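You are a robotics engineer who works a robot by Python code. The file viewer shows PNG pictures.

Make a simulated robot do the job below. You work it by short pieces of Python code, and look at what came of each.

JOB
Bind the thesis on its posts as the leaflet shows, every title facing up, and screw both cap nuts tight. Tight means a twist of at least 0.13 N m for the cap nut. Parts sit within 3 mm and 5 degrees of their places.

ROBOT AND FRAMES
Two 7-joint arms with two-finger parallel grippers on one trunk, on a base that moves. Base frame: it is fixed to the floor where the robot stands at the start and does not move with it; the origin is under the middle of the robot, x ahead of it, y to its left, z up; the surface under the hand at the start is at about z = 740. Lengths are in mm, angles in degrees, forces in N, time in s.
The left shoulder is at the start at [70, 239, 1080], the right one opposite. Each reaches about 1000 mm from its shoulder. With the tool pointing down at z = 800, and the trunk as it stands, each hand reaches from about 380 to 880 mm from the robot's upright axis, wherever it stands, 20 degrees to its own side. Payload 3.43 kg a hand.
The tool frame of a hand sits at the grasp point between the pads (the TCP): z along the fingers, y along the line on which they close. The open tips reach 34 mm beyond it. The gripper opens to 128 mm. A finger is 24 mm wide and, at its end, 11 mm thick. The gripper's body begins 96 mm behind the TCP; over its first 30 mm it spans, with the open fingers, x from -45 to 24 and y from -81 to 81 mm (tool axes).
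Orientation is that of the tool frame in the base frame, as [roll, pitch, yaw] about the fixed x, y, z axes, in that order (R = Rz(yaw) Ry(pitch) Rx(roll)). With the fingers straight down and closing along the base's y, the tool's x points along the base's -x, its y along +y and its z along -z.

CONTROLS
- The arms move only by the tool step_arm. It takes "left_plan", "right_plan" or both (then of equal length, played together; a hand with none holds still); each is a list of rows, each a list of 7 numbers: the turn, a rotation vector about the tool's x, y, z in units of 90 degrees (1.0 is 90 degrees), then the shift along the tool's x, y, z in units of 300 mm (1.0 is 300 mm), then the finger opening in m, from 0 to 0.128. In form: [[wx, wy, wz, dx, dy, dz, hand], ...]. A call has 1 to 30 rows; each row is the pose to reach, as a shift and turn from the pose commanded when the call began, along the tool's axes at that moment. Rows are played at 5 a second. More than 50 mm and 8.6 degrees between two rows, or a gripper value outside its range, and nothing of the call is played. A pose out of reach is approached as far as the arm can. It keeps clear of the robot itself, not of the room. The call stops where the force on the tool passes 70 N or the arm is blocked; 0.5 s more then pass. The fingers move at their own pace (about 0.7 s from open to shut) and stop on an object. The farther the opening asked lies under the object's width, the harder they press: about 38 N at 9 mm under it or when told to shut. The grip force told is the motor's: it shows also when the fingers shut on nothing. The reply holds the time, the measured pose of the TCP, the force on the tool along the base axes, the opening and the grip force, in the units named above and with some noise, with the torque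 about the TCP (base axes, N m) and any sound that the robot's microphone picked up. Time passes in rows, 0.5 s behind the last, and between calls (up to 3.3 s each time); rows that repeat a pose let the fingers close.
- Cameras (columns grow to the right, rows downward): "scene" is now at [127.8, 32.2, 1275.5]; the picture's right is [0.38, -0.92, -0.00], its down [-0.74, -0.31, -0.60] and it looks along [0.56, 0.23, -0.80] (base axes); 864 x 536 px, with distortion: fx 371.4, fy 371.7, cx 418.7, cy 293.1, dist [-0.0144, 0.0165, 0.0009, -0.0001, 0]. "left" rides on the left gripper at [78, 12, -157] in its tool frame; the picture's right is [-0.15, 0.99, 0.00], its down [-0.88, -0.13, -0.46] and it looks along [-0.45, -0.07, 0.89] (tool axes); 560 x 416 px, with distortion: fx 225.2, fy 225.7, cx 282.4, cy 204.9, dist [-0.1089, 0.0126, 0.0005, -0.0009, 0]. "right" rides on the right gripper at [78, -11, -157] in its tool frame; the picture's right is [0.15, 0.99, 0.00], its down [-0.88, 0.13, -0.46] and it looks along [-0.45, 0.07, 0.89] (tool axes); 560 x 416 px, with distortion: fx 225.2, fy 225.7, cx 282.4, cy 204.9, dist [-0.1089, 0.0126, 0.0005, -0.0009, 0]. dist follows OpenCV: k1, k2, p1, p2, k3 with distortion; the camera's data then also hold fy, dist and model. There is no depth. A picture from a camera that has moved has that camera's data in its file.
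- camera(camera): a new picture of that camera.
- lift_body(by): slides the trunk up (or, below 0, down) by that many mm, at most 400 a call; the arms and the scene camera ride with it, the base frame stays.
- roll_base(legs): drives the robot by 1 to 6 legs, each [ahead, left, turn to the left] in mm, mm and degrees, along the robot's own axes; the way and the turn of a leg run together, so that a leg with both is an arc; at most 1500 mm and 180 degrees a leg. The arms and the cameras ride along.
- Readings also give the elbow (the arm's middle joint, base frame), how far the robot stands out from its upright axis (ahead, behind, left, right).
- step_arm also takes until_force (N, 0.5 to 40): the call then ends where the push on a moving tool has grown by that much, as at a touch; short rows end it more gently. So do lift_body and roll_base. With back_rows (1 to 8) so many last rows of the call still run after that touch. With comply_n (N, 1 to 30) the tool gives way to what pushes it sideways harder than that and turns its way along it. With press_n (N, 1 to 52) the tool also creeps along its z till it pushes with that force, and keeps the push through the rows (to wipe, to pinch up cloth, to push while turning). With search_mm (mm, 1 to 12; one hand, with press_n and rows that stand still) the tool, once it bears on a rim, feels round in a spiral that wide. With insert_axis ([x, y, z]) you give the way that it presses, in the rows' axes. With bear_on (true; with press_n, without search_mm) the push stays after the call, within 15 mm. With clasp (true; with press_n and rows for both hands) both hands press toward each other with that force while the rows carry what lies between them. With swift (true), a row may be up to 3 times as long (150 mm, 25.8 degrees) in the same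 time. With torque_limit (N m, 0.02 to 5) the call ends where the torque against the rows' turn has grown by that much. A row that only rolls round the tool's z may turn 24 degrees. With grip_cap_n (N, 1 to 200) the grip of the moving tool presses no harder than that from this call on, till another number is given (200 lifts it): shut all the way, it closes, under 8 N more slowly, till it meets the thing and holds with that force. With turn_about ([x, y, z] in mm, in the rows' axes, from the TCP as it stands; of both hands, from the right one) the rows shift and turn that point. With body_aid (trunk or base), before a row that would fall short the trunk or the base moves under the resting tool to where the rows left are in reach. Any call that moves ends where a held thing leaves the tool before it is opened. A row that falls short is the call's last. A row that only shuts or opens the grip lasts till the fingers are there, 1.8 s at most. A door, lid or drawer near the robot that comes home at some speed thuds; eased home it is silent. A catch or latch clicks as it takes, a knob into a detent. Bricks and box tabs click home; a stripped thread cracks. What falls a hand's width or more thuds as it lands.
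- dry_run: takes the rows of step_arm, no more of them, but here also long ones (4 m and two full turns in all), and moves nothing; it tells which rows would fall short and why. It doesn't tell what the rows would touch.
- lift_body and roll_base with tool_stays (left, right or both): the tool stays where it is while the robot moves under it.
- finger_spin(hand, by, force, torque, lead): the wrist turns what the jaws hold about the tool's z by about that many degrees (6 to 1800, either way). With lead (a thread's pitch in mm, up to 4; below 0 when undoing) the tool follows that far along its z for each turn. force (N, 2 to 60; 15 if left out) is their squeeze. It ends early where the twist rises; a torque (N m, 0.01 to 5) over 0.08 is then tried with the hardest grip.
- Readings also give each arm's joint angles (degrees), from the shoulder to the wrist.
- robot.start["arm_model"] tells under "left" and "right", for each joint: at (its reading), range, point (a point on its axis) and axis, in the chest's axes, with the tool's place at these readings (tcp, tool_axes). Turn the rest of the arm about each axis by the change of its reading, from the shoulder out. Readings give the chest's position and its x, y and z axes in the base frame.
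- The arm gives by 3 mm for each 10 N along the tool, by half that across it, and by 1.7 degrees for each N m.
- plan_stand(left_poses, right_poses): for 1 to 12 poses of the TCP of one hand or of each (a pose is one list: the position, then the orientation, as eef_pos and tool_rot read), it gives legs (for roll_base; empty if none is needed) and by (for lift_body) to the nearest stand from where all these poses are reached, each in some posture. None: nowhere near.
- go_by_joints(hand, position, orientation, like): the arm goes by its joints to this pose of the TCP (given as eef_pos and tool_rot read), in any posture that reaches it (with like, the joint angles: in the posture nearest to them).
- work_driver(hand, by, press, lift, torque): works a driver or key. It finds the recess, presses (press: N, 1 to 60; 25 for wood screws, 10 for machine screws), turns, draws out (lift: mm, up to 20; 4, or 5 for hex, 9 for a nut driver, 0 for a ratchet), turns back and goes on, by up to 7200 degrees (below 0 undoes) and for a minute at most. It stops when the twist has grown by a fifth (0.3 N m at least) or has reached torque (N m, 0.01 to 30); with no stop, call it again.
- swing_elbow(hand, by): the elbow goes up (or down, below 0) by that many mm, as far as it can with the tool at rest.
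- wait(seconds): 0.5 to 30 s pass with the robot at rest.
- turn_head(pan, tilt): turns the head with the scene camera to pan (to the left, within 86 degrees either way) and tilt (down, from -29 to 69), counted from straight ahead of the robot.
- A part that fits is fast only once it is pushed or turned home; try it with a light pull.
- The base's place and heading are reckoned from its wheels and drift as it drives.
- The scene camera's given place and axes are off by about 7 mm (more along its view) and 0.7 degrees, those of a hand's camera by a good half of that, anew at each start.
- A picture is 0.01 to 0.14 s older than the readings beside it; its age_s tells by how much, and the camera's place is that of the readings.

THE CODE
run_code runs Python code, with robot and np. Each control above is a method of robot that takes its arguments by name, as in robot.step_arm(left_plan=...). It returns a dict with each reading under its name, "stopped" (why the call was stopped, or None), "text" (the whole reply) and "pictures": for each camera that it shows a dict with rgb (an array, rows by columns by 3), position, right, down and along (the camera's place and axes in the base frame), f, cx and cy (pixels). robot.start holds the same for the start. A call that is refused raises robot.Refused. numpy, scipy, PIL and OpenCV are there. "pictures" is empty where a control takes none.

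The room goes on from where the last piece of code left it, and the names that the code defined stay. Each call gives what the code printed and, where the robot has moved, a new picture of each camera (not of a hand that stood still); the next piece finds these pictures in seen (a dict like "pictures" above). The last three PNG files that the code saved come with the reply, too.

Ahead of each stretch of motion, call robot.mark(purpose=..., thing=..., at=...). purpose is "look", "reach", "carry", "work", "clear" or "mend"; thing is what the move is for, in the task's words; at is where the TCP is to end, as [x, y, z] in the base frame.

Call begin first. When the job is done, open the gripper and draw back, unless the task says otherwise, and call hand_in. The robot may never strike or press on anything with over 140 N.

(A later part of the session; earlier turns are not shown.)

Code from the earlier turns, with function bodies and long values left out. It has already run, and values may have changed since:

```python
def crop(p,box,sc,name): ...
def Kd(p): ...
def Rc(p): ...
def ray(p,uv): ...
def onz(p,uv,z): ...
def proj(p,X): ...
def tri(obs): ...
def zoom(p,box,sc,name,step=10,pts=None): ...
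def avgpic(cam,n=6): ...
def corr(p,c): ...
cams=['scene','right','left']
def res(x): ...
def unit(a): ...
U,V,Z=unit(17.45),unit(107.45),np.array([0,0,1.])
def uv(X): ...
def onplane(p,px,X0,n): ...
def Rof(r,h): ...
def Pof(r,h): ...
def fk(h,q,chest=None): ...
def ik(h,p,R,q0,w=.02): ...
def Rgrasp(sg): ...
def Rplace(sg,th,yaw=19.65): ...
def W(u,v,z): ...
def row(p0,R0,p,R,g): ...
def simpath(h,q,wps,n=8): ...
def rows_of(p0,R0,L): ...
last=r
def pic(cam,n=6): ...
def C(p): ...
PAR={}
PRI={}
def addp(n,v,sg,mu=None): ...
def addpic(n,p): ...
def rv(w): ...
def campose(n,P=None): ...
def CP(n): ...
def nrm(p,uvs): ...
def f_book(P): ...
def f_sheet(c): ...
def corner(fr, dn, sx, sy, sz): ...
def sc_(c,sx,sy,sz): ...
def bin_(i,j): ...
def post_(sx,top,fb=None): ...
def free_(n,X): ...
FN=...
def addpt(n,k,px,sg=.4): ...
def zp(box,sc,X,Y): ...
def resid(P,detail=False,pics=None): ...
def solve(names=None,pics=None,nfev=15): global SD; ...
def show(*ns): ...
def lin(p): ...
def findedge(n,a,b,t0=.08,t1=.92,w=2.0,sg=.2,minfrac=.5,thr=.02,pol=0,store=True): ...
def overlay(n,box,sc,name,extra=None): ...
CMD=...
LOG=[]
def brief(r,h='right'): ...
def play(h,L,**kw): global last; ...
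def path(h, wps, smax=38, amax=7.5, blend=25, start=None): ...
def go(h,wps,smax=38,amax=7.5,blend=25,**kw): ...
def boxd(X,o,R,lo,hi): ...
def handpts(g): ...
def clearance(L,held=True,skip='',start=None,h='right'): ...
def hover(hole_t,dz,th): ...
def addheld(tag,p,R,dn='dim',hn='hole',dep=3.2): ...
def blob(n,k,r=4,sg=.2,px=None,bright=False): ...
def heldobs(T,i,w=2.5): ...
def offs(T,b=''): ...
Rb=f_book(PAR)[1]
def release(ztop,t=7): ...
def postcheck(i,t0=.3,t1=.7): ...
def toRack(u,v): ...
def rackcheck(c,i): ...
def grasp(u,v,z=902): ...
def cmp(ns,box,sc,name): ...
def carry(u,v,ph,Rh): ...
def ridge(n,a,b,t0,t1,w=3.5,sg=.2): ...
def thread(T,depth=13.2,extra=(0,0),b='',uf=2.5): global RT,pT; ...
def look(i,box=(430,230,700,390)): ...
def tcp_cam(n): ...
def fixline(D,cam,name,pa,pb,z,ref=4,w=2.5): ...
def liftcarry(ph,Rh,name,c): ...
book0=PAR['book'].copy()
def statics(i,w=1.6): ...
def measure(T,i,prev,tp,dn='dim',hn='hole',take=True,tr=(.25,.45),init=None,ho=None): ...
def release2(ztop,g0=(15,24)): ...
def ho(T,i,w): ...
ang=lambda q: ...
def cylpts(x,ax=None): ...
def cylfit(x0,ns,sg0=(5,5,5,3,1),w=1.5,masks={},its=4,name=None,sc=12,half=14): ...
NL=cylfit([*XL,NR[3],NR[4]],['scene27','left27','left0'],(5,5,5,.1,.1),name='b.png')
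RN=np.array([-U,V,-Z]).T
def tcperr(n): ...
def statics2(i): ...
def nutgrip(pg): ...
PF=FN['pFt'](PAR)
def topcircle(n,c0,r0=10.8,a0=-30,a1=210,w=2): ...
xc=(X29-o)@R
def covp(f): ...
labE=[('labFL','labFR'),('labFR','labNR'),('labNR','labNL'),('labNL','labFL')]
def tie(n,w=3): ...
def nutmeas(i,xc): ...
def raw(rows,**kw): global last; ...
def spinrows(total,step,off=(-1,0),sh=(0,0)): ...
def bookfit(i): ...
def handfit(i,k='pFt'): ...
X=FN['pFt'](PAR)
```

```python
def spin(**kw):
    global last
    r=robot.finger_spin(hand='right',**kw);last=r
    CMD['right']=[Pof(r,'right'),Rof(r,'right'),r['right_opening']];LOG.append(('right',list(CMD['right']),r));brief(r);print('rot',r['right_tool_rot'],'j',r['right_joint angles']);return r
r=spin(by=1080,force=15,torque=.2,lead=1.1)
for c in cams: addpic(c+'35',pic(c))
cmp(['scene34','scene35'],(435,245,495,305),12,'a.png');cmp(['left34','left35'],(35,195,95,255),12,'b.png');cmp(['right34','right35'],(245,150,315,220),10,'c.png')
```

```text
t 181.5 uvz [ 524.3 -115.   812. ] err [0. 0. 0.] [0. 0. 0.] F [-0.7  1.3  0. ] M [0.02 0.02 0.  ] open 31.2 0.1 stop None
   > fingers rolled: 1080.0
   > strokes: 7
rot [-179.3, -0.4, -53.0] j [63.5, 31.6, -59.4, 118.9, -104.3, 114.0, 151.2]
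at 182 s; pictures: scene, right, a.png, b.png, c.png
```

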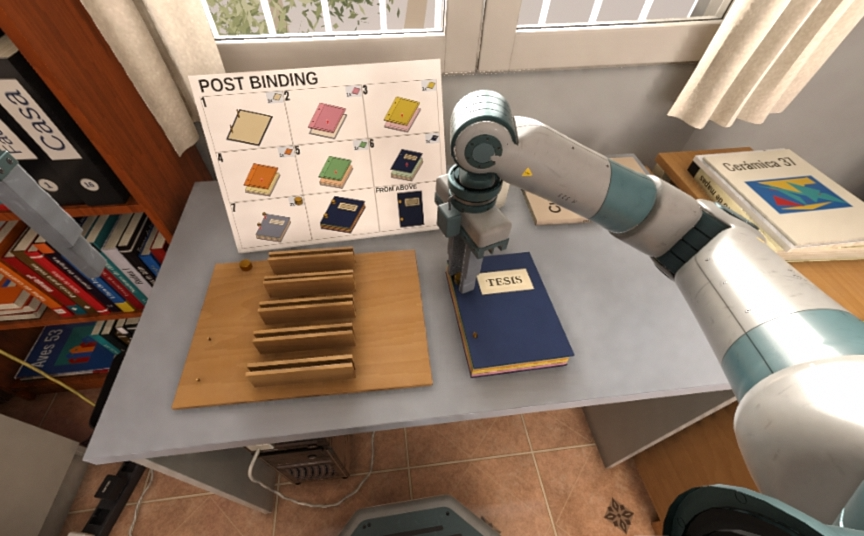

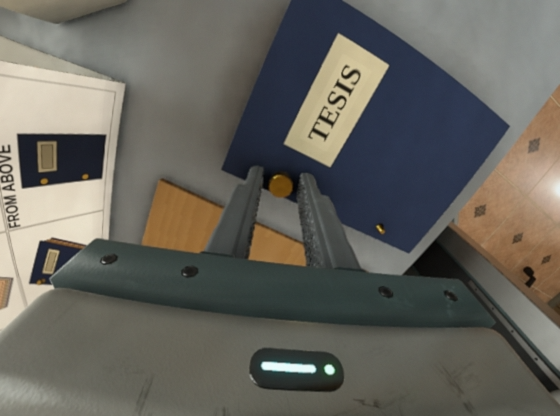

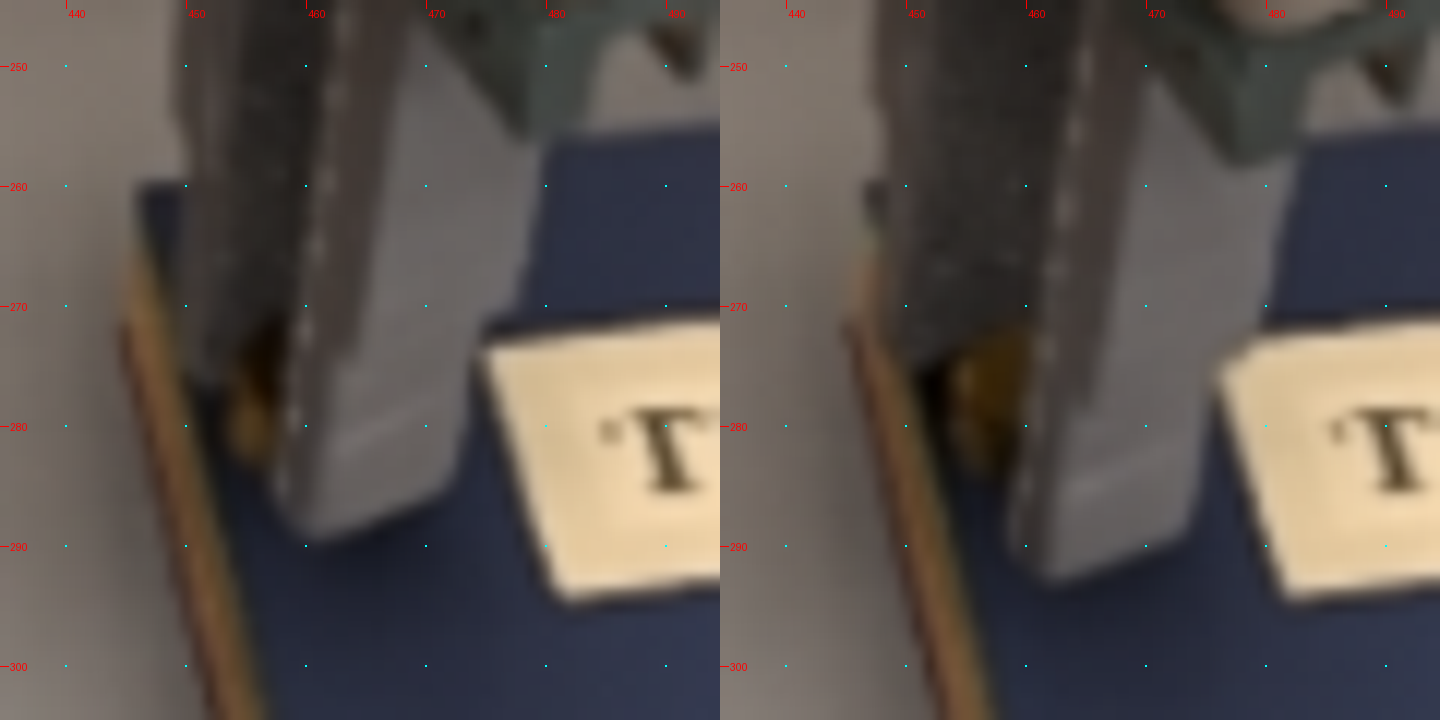

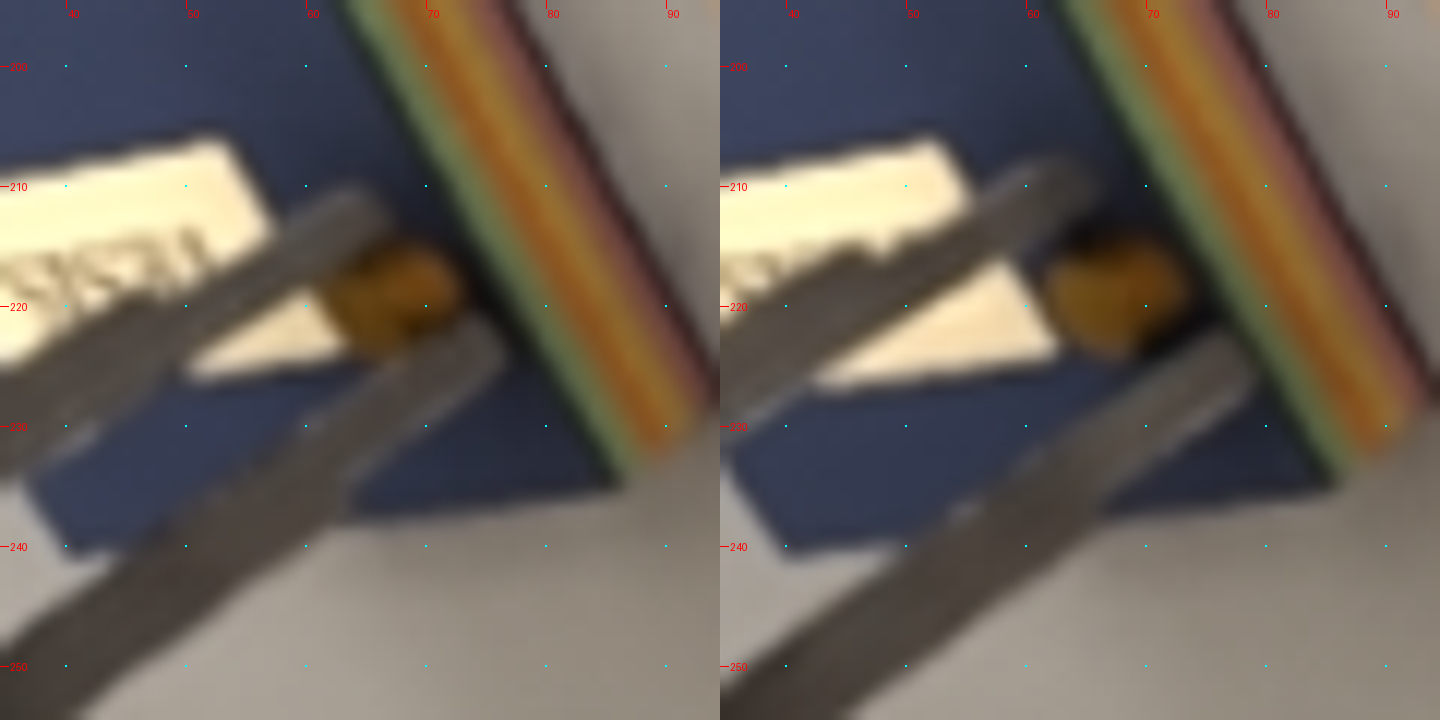

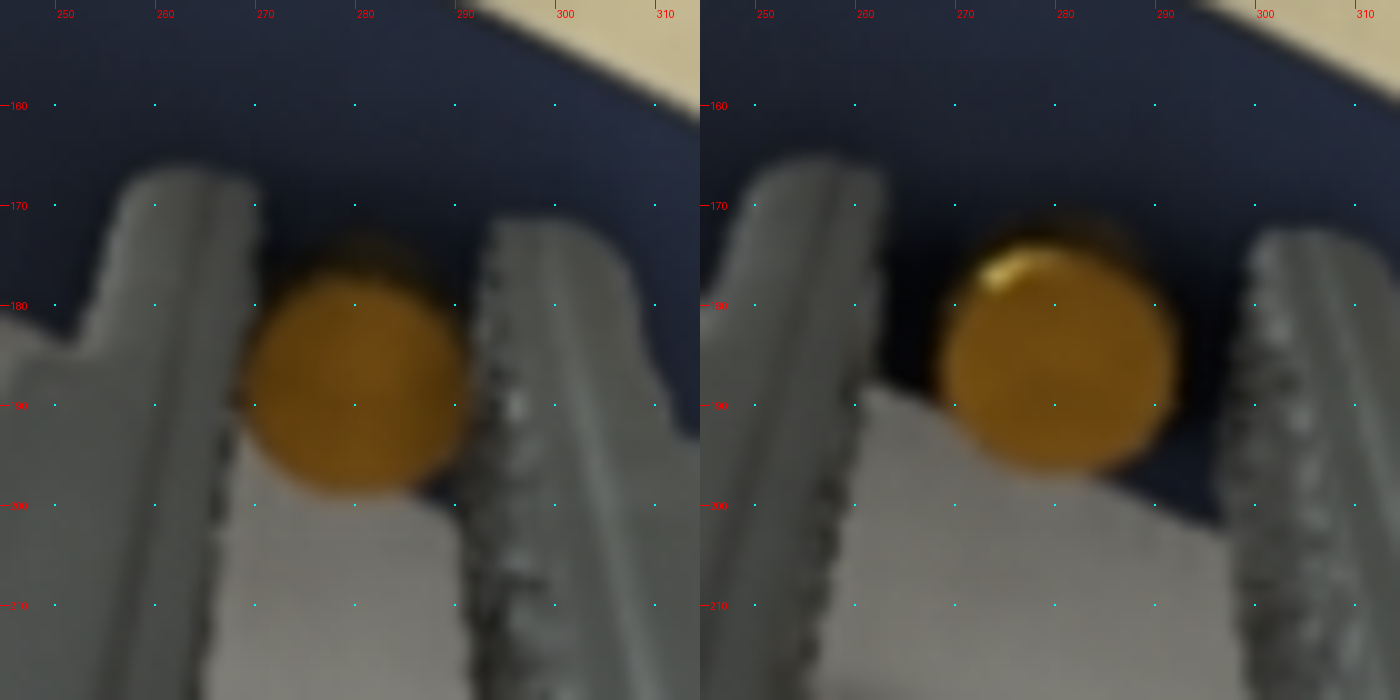

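```python
print(uv(np.array(last['right_elbow'])))
bookfit(35);handfit(35);X=FN['pFt'](PAR)
N=cylfit([X[0],X[1],791,12.2,9.8],['left35','right35','scene35'],(.5,.5,3,.1,.2),masks={'right35':lambda e,D:D[:,1]>0,'left35':lambda e,D:D@[.85,-.53]>-2,'scene35':lambda e,D:D[:,0]<-.1},name='a.png',half=18)
```

```text
[ 439.  -417.1  921.1]
chi2 17.5 n 14 it 2
chi2 24.2 n 36 it 1
chi2 24.4 n 36 it 1
book shift [-3.58  0.67 -0.  ] -0.05 [array([ 414.9, -119.8,  785.4]), array([ 524.4, -115. ,  785.4])]
chi2 33.0 n 16 it 4
chi2 32.8 n 16 it 1
grip point - post tip [0.33 0.15 5.52] cam z 966.5
d_right35 [-0.23  0.63 -1.55 -0.18 -0.21  0.17] +- [0.34 0.43 0.29 0.12 0.1  0.08]
left35 41 0.58 [ 0.26 -0.15  0.06]
right35 23 0.26 [ 0.07  0.28 -0.18]
scene35 22 0.61 [ 1.   -0.08  0.66]
[ 524.5 -115.3  790.3] [12.2   9.73]
at 182 s; pictures: a.png
```

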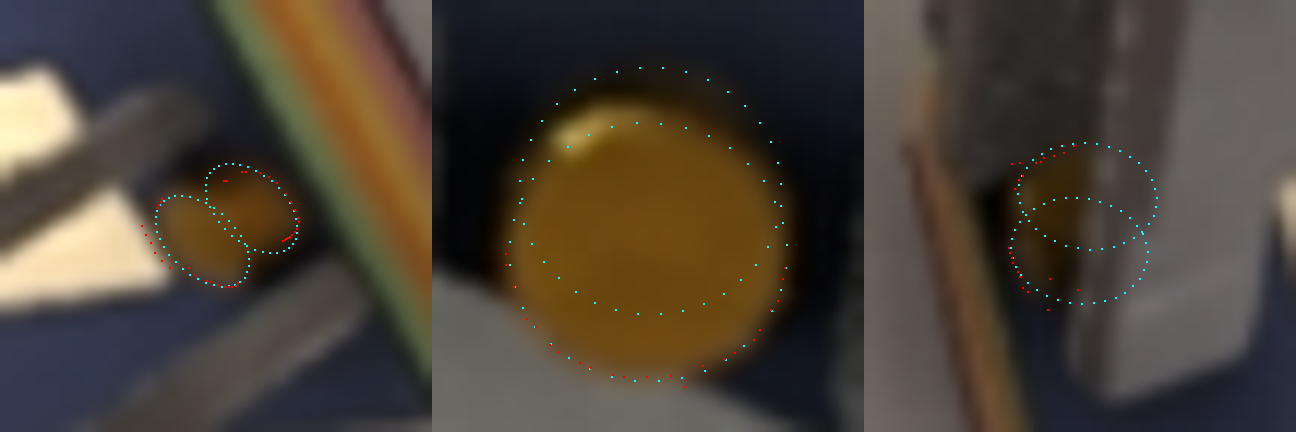

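```python
r=spin(by=1260,force=15,torque=.2,lead=.8);print(uv(np.array(last['right_elbow'])))
for c in cams: addpic(c+'36',pic(c))
cmp(['scene35','scene36'],(435,245,495,305),12,'a.png');cmp(['left35','left36'],(35,195,95,255),12,'b.png');cmp(['right35','right36'],(245,150,315,220),10,'c.png')
```

```text
t 197.4 uvz [ 522.8 -116.9  812.6] err [0. 0. 0.] [0. 0. 0.] F [ 0.2 -0.6  0.5] M [ 0.01 -0.    0.03] open 30.8 0.1 stop the twist at the wrist rose to the torque asked for
   > fingers rolled: 117.0
   > strokes: 3
   > stopped: the twist at the wrist rose to the torque asked for
rot [179.6, -0.7, 19.2] j [67.4, 33.4, -64.8, 119.1, -102.0, 109.5, 80.3]
[ 443.4 -430.3  942.9]
at 197 s; pictures: scene, right, a.png, b.png, c.png
```

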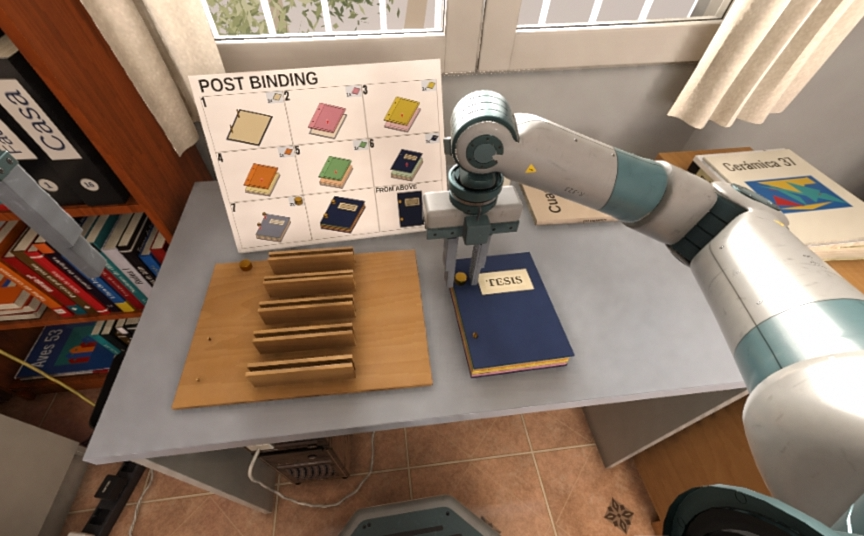

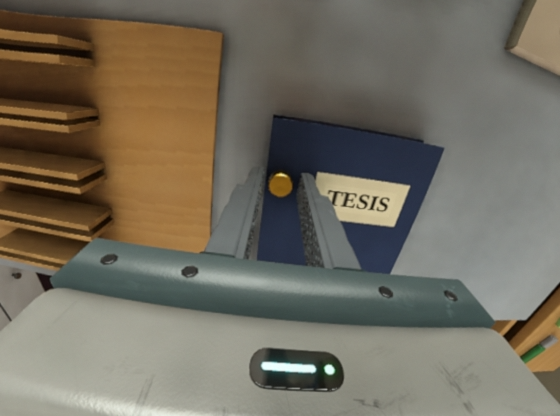

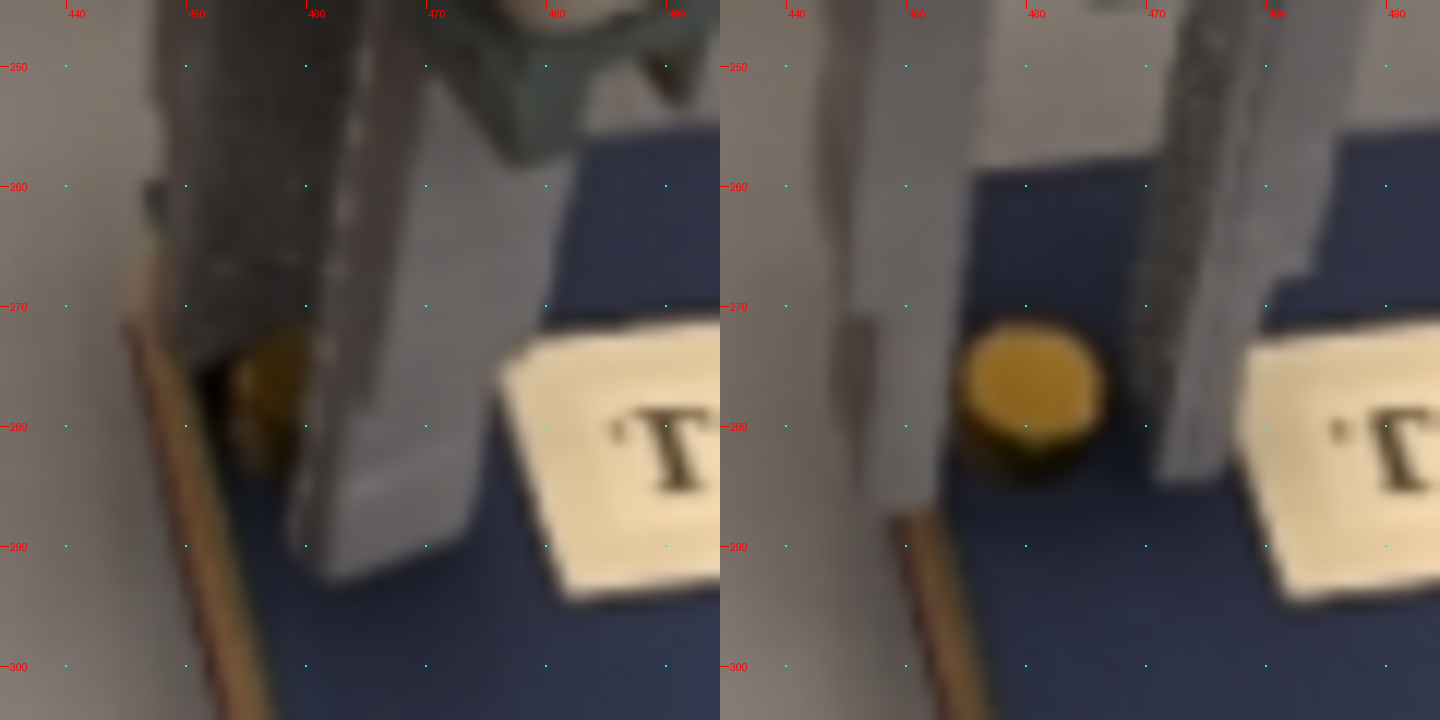

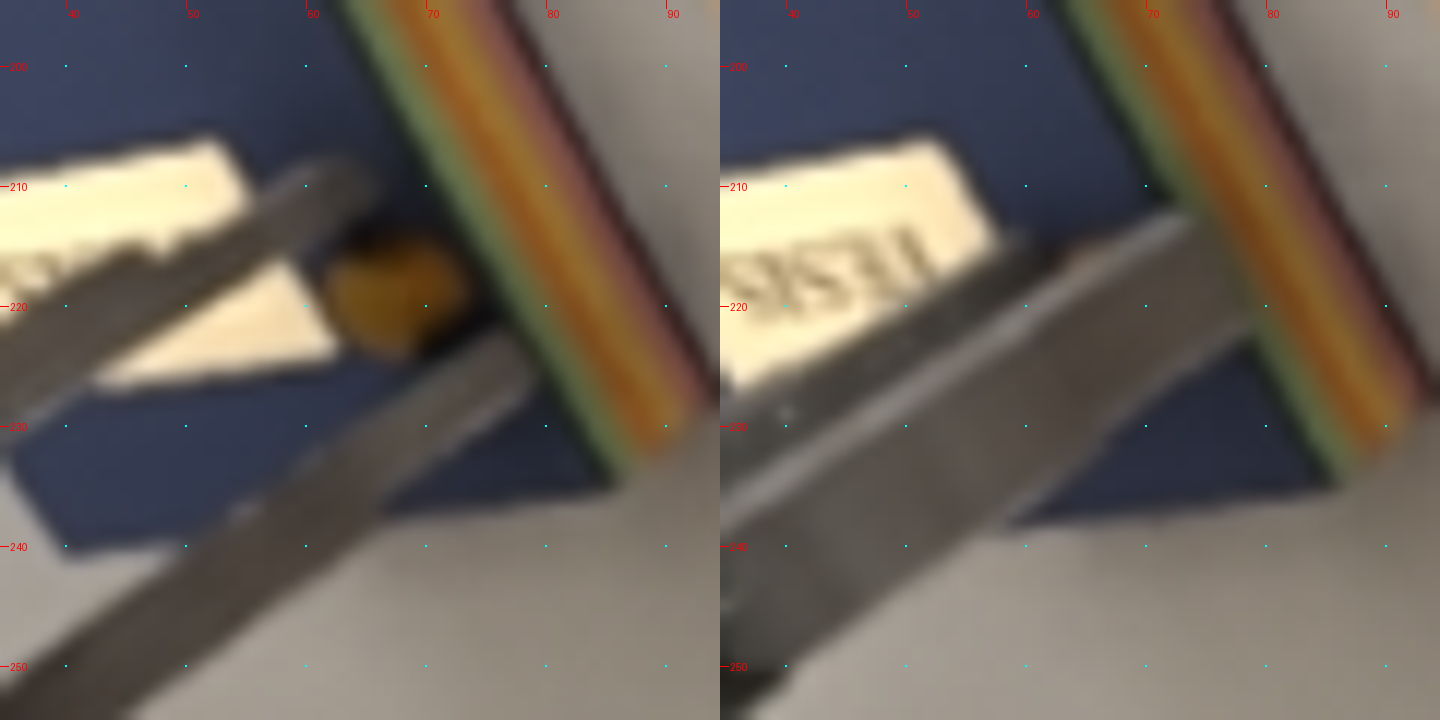

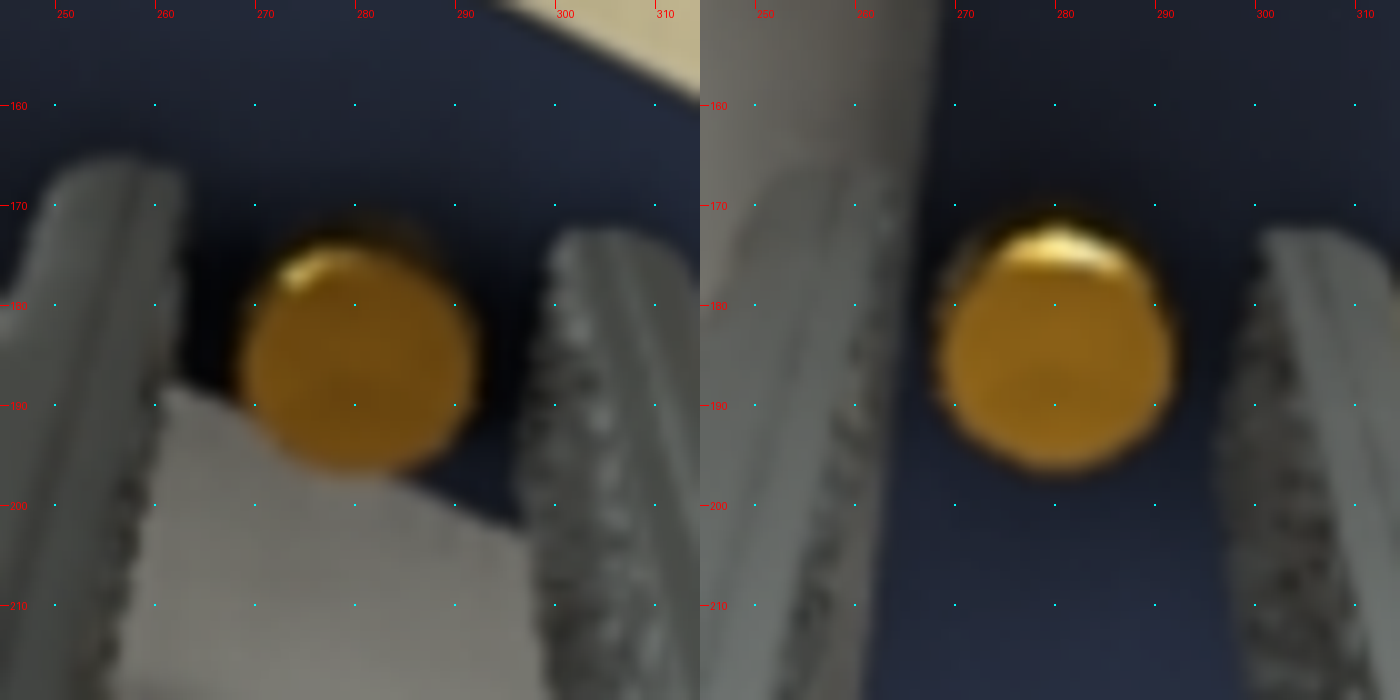

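```python
pc,Rcam=tcp_cam('right36');p,R,g=CMD['right'];CMD['right']=[(p+pc)/2,R,g];p=CMD['right'][0]
up=p+Z*45
wp=[(up,rv([0,0,4])@R,34),(W(565,50,868),rv([0,0,-90])@RN,34),(W(612,255,862),rv([0,0,-8])@RN,34),(W(615.3,267,822),RN,34)]
L=path('right',wp,smax=36,amax=8.3,blend=16);clearance(L,held=False);print([uv(q) for q,_,_ in L[:3]+L[-4:]])
robot.mark(purpose='reach',thing='second cap nut',at=W(615.3,268,786).tolist())
r=go('right',wp,smax=36,amax=8.3,blend=16)
if r:
    print(r['right_joint angles'],uv(np.array(r['right_elbow'])))
    for c in cams: addpic(c+'37',pic(c))
    tcperr('right37');statics2(37)
    N2=cylfit(NL,['right37'],(5,5,.01,.3,.5),w=2.5,name='a.png',half=20)
    p,R=tcp_cam('right37');tips=[p+R@np.array([x,s*(17.2+t),34]) for x in(-12,12) for s in(-1,1) for t in(0,11)]
    overlay('scene37',(205,225,270,285),13,'b.png',tips);overlay('left37',(205,215,270,270),13,'c.png',tips)
```

```text
24 {'table': (44.9, 0), 'posts': (10.9, 0), 'cup': (91.8, 0), 'leaf': (79.8, 23)}
[array([ 523.6, -116.6,  832.2]), array([ 524.7, -112.2,  857.3]), array([528.6, -96.5, 859. ]), array([605.7, 227.6, 862.8]), array([610.3, 247.7, 862.1]), array([613.8, 261.4, 840.7]), array([615.3, 267. , 822. ])]
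t 202.8 uvz [615.4 268.6 822.6] err [0.1 1.6 0.6] [ 0.1   0.1  -0.05] F [-0.6 -0.5  0.9] M [ 0.02 -0.03  0.01] open 34.0 0.0 stop None
   > right joints allow a turn about the tool's z of: [280.0, -60.0]
[86.9, -20.1, -86.2, 46.7, -95.4, 91.2, -110.5] [ 462.9  -41.2 1058.1]
tcp by camera [616.8 268.8 823.4] err [1.5 1.8 1.4] [ 0.29 -0.07 -0.07]
chi2 27.0 n 14 it 2
right37 33 0.28 [-0.02  0.01  0.  ]
[617.4 270.7 762.2] [12.4   9.87]
at 203 s; pictures: scene, right, a.png, b.png, c.png
```

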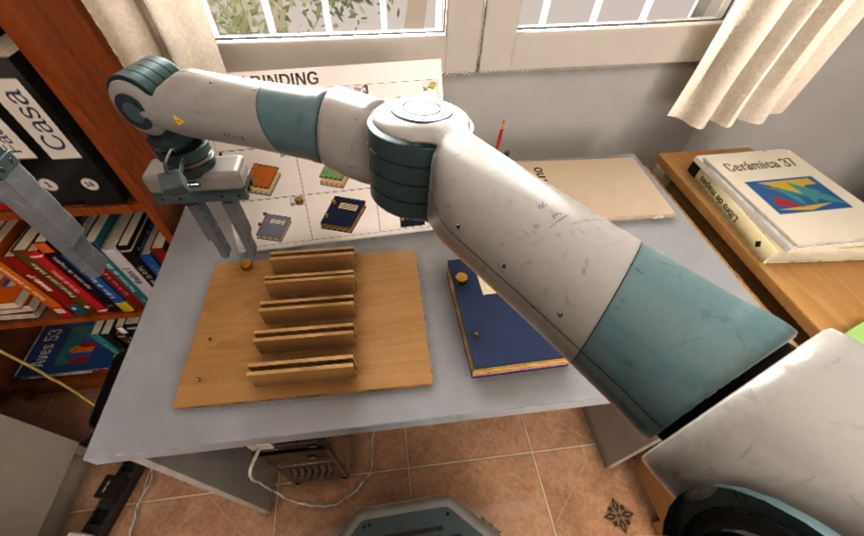

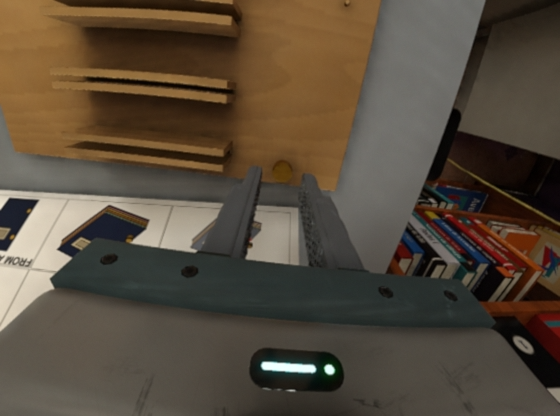

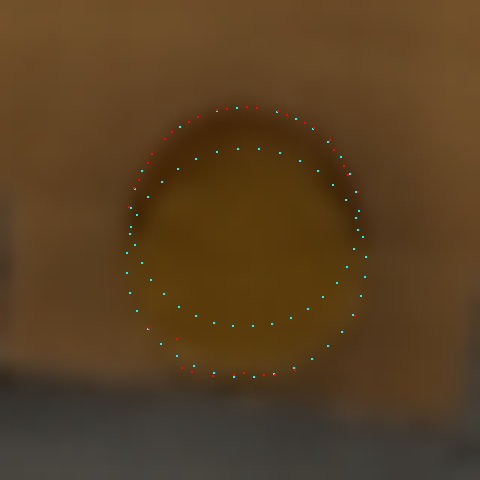

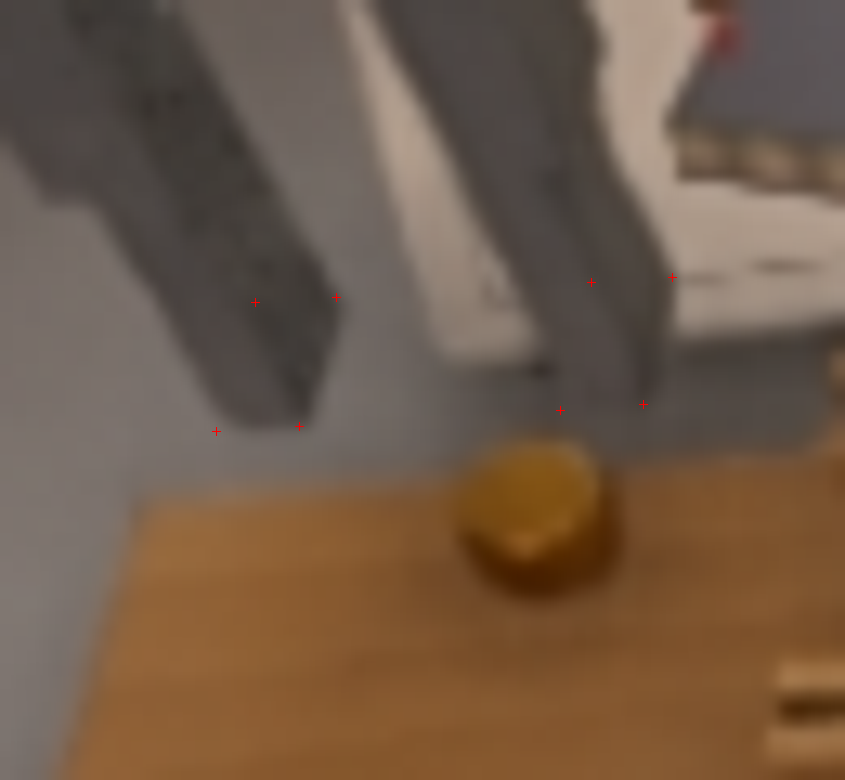

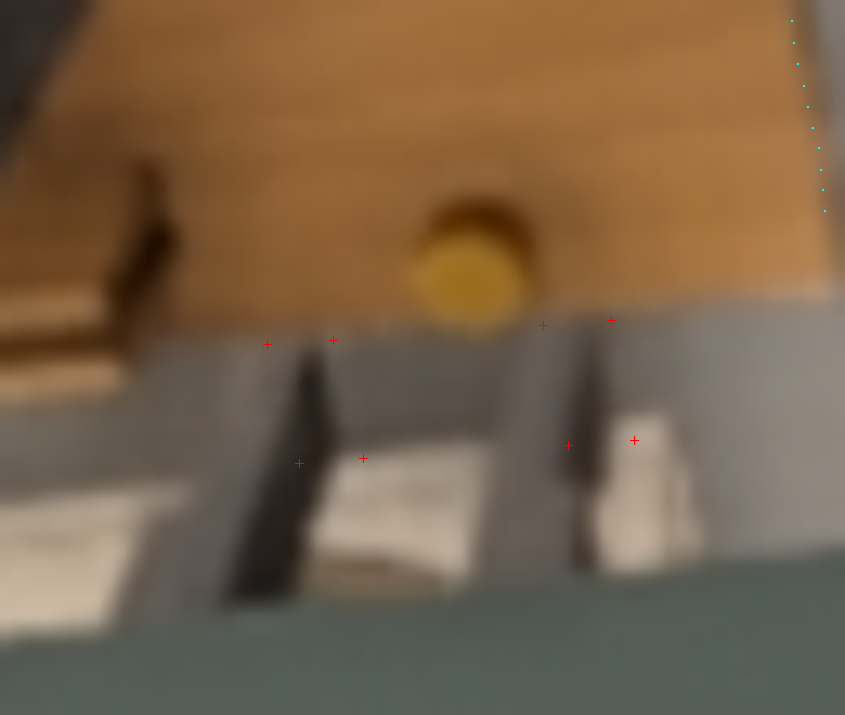

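```python
bookfit(36);PN=FN['pNt'](PAR)
pg=W(616.7,268.8,784.7);r=nutgrip(pg);print(r.get('right_mean force'))
for c in cams: addpic(c+'38',pic(c))
tcperr('right38')
if not r['stopped'] and 15<r['right_opening']<21:
    top=np.r_[PN[:2],846]+W(.5,-.5,0)
    robot.mark(purpose='carry',thing='second cap nut',at=np.r_[PN[:2],817].tolist())
    r=go('right',[(pg+Z*75,RN,0),(top+Z*10,RN,0),(top,RN,0)],smax=36,blend=18)
    for c in cams: addpic(c+'39',pic(c))
    tcperr('right39');print(r['right_joint angles'])
    c38=topcircle('right38',(280,186));c39=topcircle('right39',(280,186));print(c38,c39)
    o,R=campose('right38');xc=(onz(CP('right38'),c39[:2],762.4)-o)@R
    bookfit(39);X39=handfit(39,'pNt');PN=FN['pNt'](PAR)
    ex=np.r_[cylpts(np.r_[PN,9,2.5])[::9],cylpts(np.r_[X39,12.2,9.6])[::6]]
    overlay('right39',(265,158,295,203),20,'a.png',ex);q=proj(CP('scene39'),X39)[0].astype(int);overlay('scene39',(q[0]-20,q[1]-15,q[0]+20,q[1]+25),20,'b.png',ex);overlay('right39',(0,0,560,300),2.5,'c.png')
```

```text
chi2 17.5 n 14 it 2
chi2 24.9 n 36 it 2
chi2 25.0 n 36 it 0
book shift [-4.09  0.58 -0.  ] -0.04 [array([ 414.4, -119.9,  785.4]), array([ 523.9, -115.1,  785.4])]
t 205.4 uvz [615.6 267.6 784.2] err [-1.1 -1.2 -0.5] [-0.2  -0.1  -0.05] F [-0.4  0.8  0.8] M [ 0.01 -0.   -0.01] open 19.1 10.7 stop None
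   > right joints allow a turn about the tool's z of: [280.0, -60.0]
[-0.26, 0.35, 0.51]
tcp by camera [618.2 268.6 784.7] err [ 1.5 -0.2 -0. ] [ 0.04 -0.21 -0.05]
t 209.1 uvz [ 413.9 -122.1  846.7] err [-1.  -1.7  0.7] [ 0.2  -0.2  -0.05] F [ 0.3 -0.2  0.1] M [ 0.02 -0.02  0.  ] open 19.1 10.4 stop None
   > right joints allow a turn about the tool's z of: [250.0, -90.0]
tcp by camera [ 415.5 -120.4  846. ] err [ 0.7  0.  -0. ] [ 0.51 -0.28  0.04]
[83.0, 38.3, -80.2, 138.0, -90.0, 97.4, -77.9]
[280.50211841 184.86883864  11.06283195] [280.58059588 184.54999642  11.27625847]
chi2 19.7 n 14 it 1
chi2 125.3 n 32 it 2
chi2 49.1 n 32 it 2
book shift [-4.22  0.6  -0.  ] -0.07 [array([ 414.2, -119.9,  785.4]), array([ 523.7, -115.1,  785.4])]
chi2 132.5 n 14 it 6
chi2 8.7 n 10 it 1
grip point - post tip [-2.59 -1.15 40.03] cam z 998.72
d_right39 [-0.15 -1.01 -2.53  0.   -0.14  0.24] +- [0.63 0.65 0.46 0.14 0.13 0.11]
at 209 s; pictures: scene, right, a.png, b.png, c.png
```

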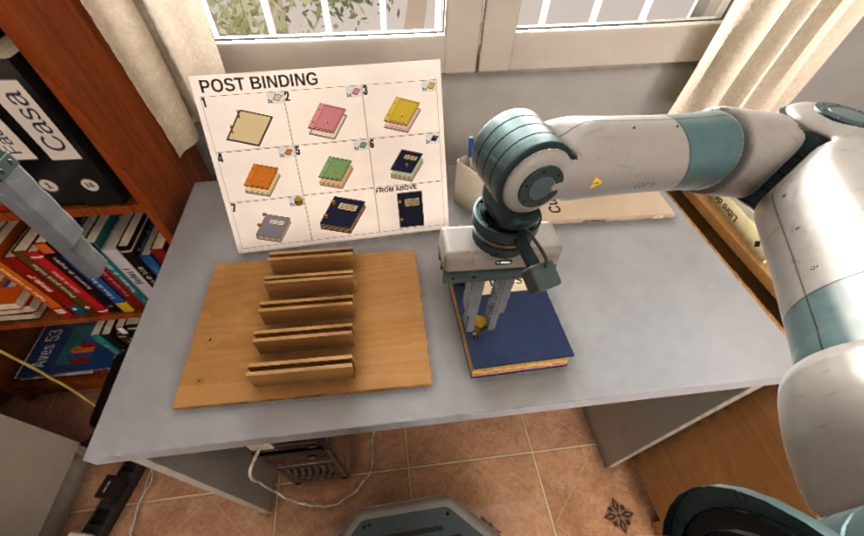

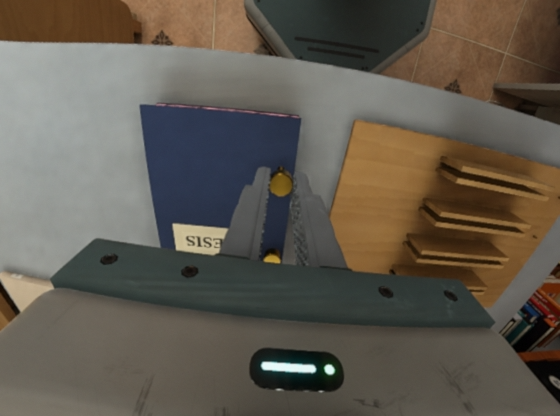

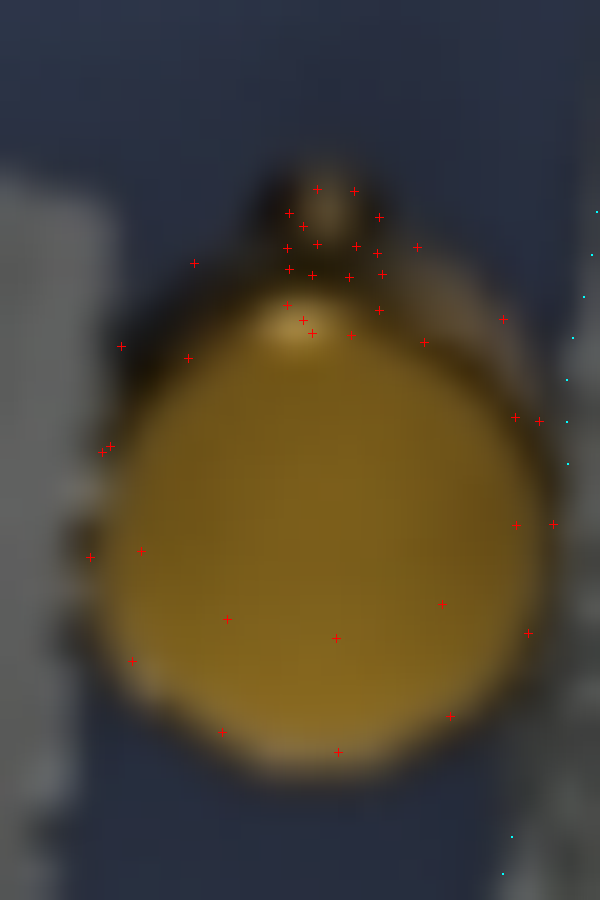

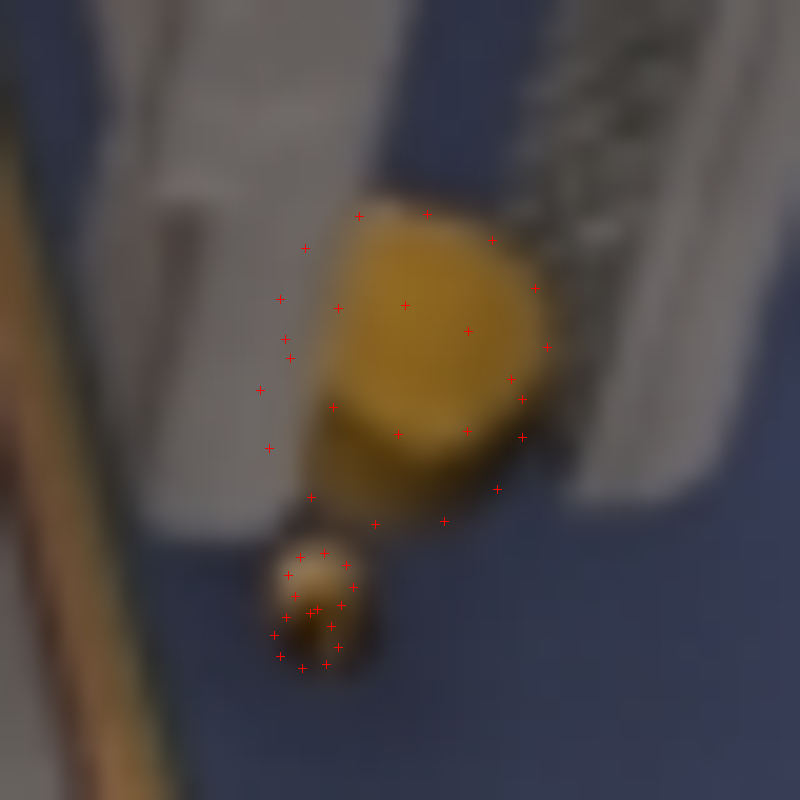

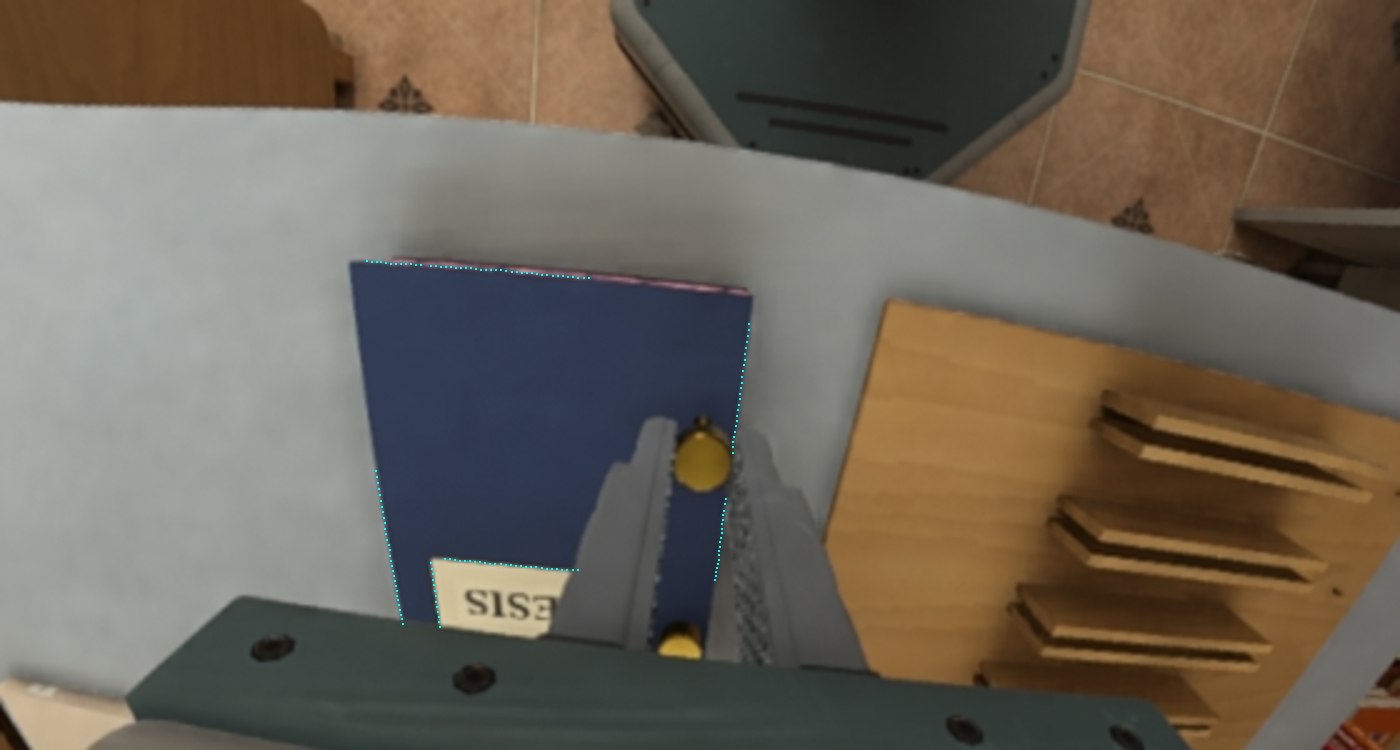

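```python
p=CMD['right'][0]+W(2.1,.8,0);R=rv(-.35*U+.22*V)@RN
r=play('right',[(p-Z*d,R,0) for d in (7,17,23.5,26)])
for c in cams: addpic(c+'40',pic(c))
tcperr('right40');X40=handfit(40,'pNt');statics2(40)
ex=cylpts(np.r_[X40,12.2,9.6])[::6];q=proj(CP('scene40'),X40)[0].astype(int);overlay('scene40',(q[0]-20,q[1]-15,q[0]+20,q[1]+25),20,'b.png',ex)
```

```text
t 210.4 uvz [ 416.8 -119.9  821. ] err [-0.1 -0.3  1. ] [-0.05 -0.22 -0.05] F [ 0.6 -0.6 -0.2] M [0.03 0.   0.  ] open 19.1 10.5 stop None
   > right joints allow a turn about the tool's z of: [250.0, -90.0]
tcp by camera [ 417.5 -118.   821.2] err [0.5 1.7 1.2] [ 0.28 -0.29 -0.08]
chi2 8.4 n 10 it 3
chi2 8.1 n 10 it 1
grip point - post tip [-0.15  1.21 14.71] cam z 973.75
d_right40 [-0.01 -0.68 -1.77  0.01 -0.15  0.16] +- [0.56 0.6  0.42 0.14 0.13 0.11]
chi2 9.8 n 14 it 2
at 210 s; pictures: scene, right, b.png
```

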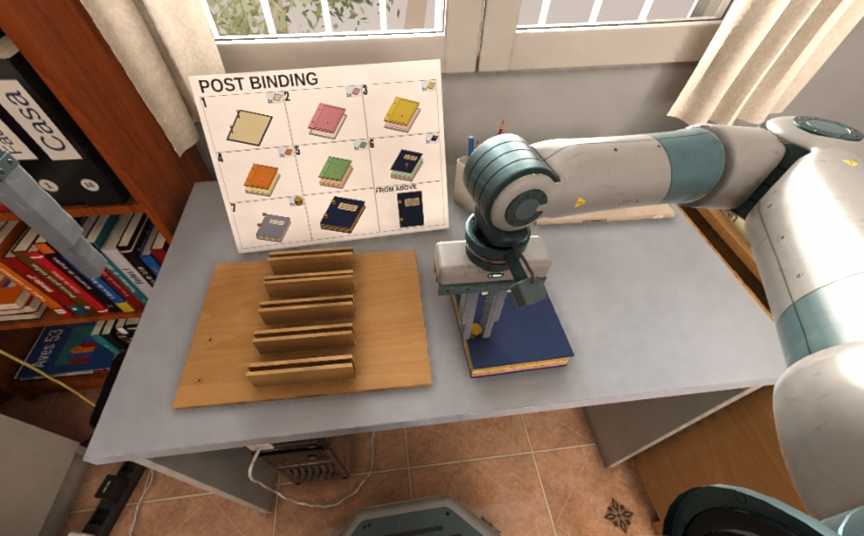

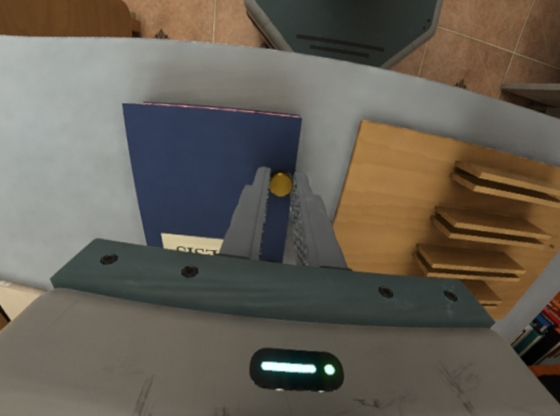

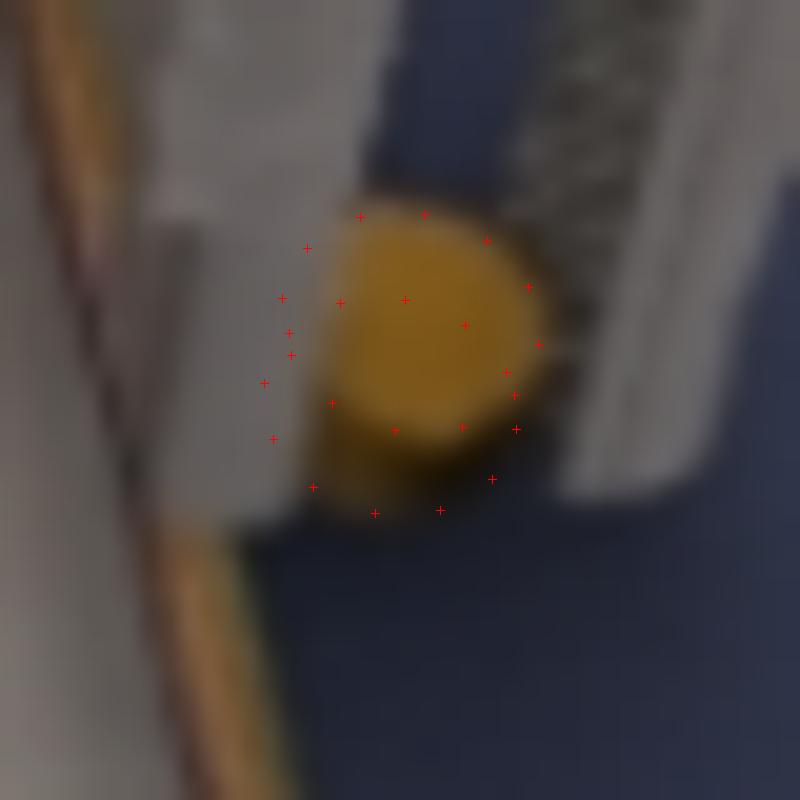

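```python
p,R,_=CMD['right'];p=p+W(-.1,-1.3,0)
r=play('right',[(p-Z*d,R,0) for d in (.5,1.3,2.2,3.1,4,5,6,7,8,9,10)],until_force=5,grip_cap_n=20)
for c in cams: addpic(c+'41',pic(c))
tcperr('right41');X41=handfit(41,'pNt');print(topcircle('right41',(280,185)))
```

```text
t 212.1 uvz [ 416.1 -119.9  815.8] err [0. 0. 0.] [0. 0. 0.] F [ 1.2  0.6 -0.3] M [-0.   -0.01  0.  ] open 19.4 18.3 stop stopped in row 6 (right hand): the force on the tool changed by as much as was asked; the commanded pose now lies on the row's line, as far along as the tool got
   > right joints allow a turn about the tool's z of: [250.0, -90.0]
   > stopped in row 6 (right hand): the force on the tool changed by as much as was asked; the commanded pose now lies on the row's line, as far along as the tool got
tcp by camera [ 416.5 -119.   817.2] err [0.4 0.9 1.4] [ 0.14 -0.15 -0.02]
chi2 4.5 n 8 it 3
chi2 4.1 n 8 it 1
grip point - post tip [-0.62  0.2  10.17] cam z 969.3
d_right41 [-0.21 -0.42 -1.02  0.03 -0.09  0.04] +- [0.55 0.58 0.41 0.14 0.13 0.11]
[280.48078186 184.66400449  11.22987963]
at 212 s; pictures: scene, right
```

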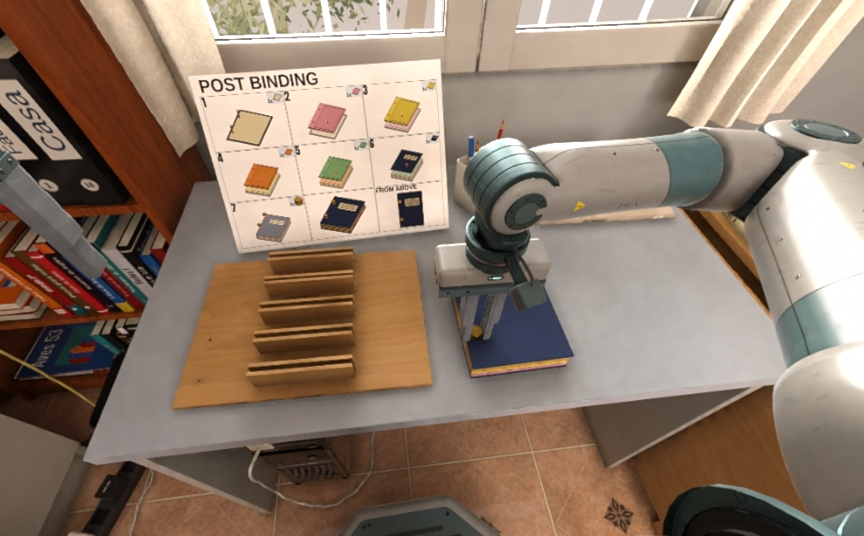

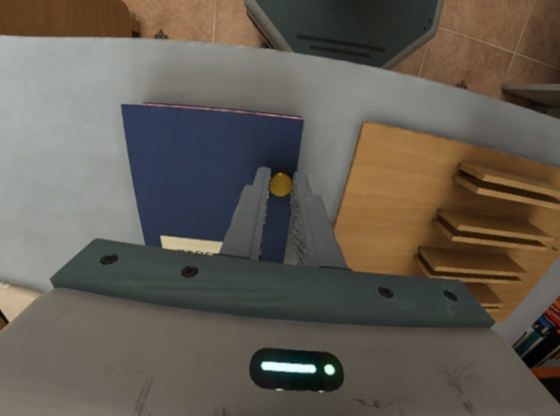

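```python
robot.mark(purpose='work',thing='second cap nut',at=np.r_[PN[:2],812].tolist())
r=raw(spinrows(190,16,off=(.3,0)),press_n=4,torque_limit=.14)
for c in cams: addpic(c+'42',pic(c))
tcperr('right42');bookfit(42);X42=handfit(42,'pNt');print(topcircle('right42',(280,185)))
cmp(['scene41','scene42'],(450,300,510,360),12,'a.png');cmp(['right41','right42'],(245,150,315,220),10,'c.png')
```

```text
t 215.1 uvz [ 414.7 -120.2  815.3] err [0. 0. 0.] [0. 0. 0.] F [-4.5  0.4  2.8] M [0.05 0.07 0.03] open 19.4 18.4 stop None
   > right joints allow a turn about the tool's z of: [60.0, -280.0]
mean F None rot [180.0, 0.5, 7.5] j [73.0, 36.8, -74.3, 137.0, -95.3, 103.2, 110.5]
tcp by camera [ 415.7 -118.8  816.6] err [1.  1.4 1.3] [-0.14  0.07  0.07]
chi2 14.8 n 14 it 2
chi2 48.1 n 30 it 2
chi2 20.5 n 28 it 2
book shift [-2.69  1.65 -0.  ] -0.47 [array([ 415.7, -118.4,  785.4]), array([ 525.3, -114.4,  785.4])]
chi2 14.8 n 14 it 5
chi2 15.7 n 14 it 0
grip point - post tip [ 1.42  0.15 10.33] cam z 968.88
d_right42 [-0.69  1.35 -1.12  0.09 -0.07 -0.06] +- [0.44 0.43 0.3  0.11 0.11 0.1 ]
[280.60619382 184.59748324  11.24019153]
at 215 s; pictures: scene, right, a.png, c.png
```

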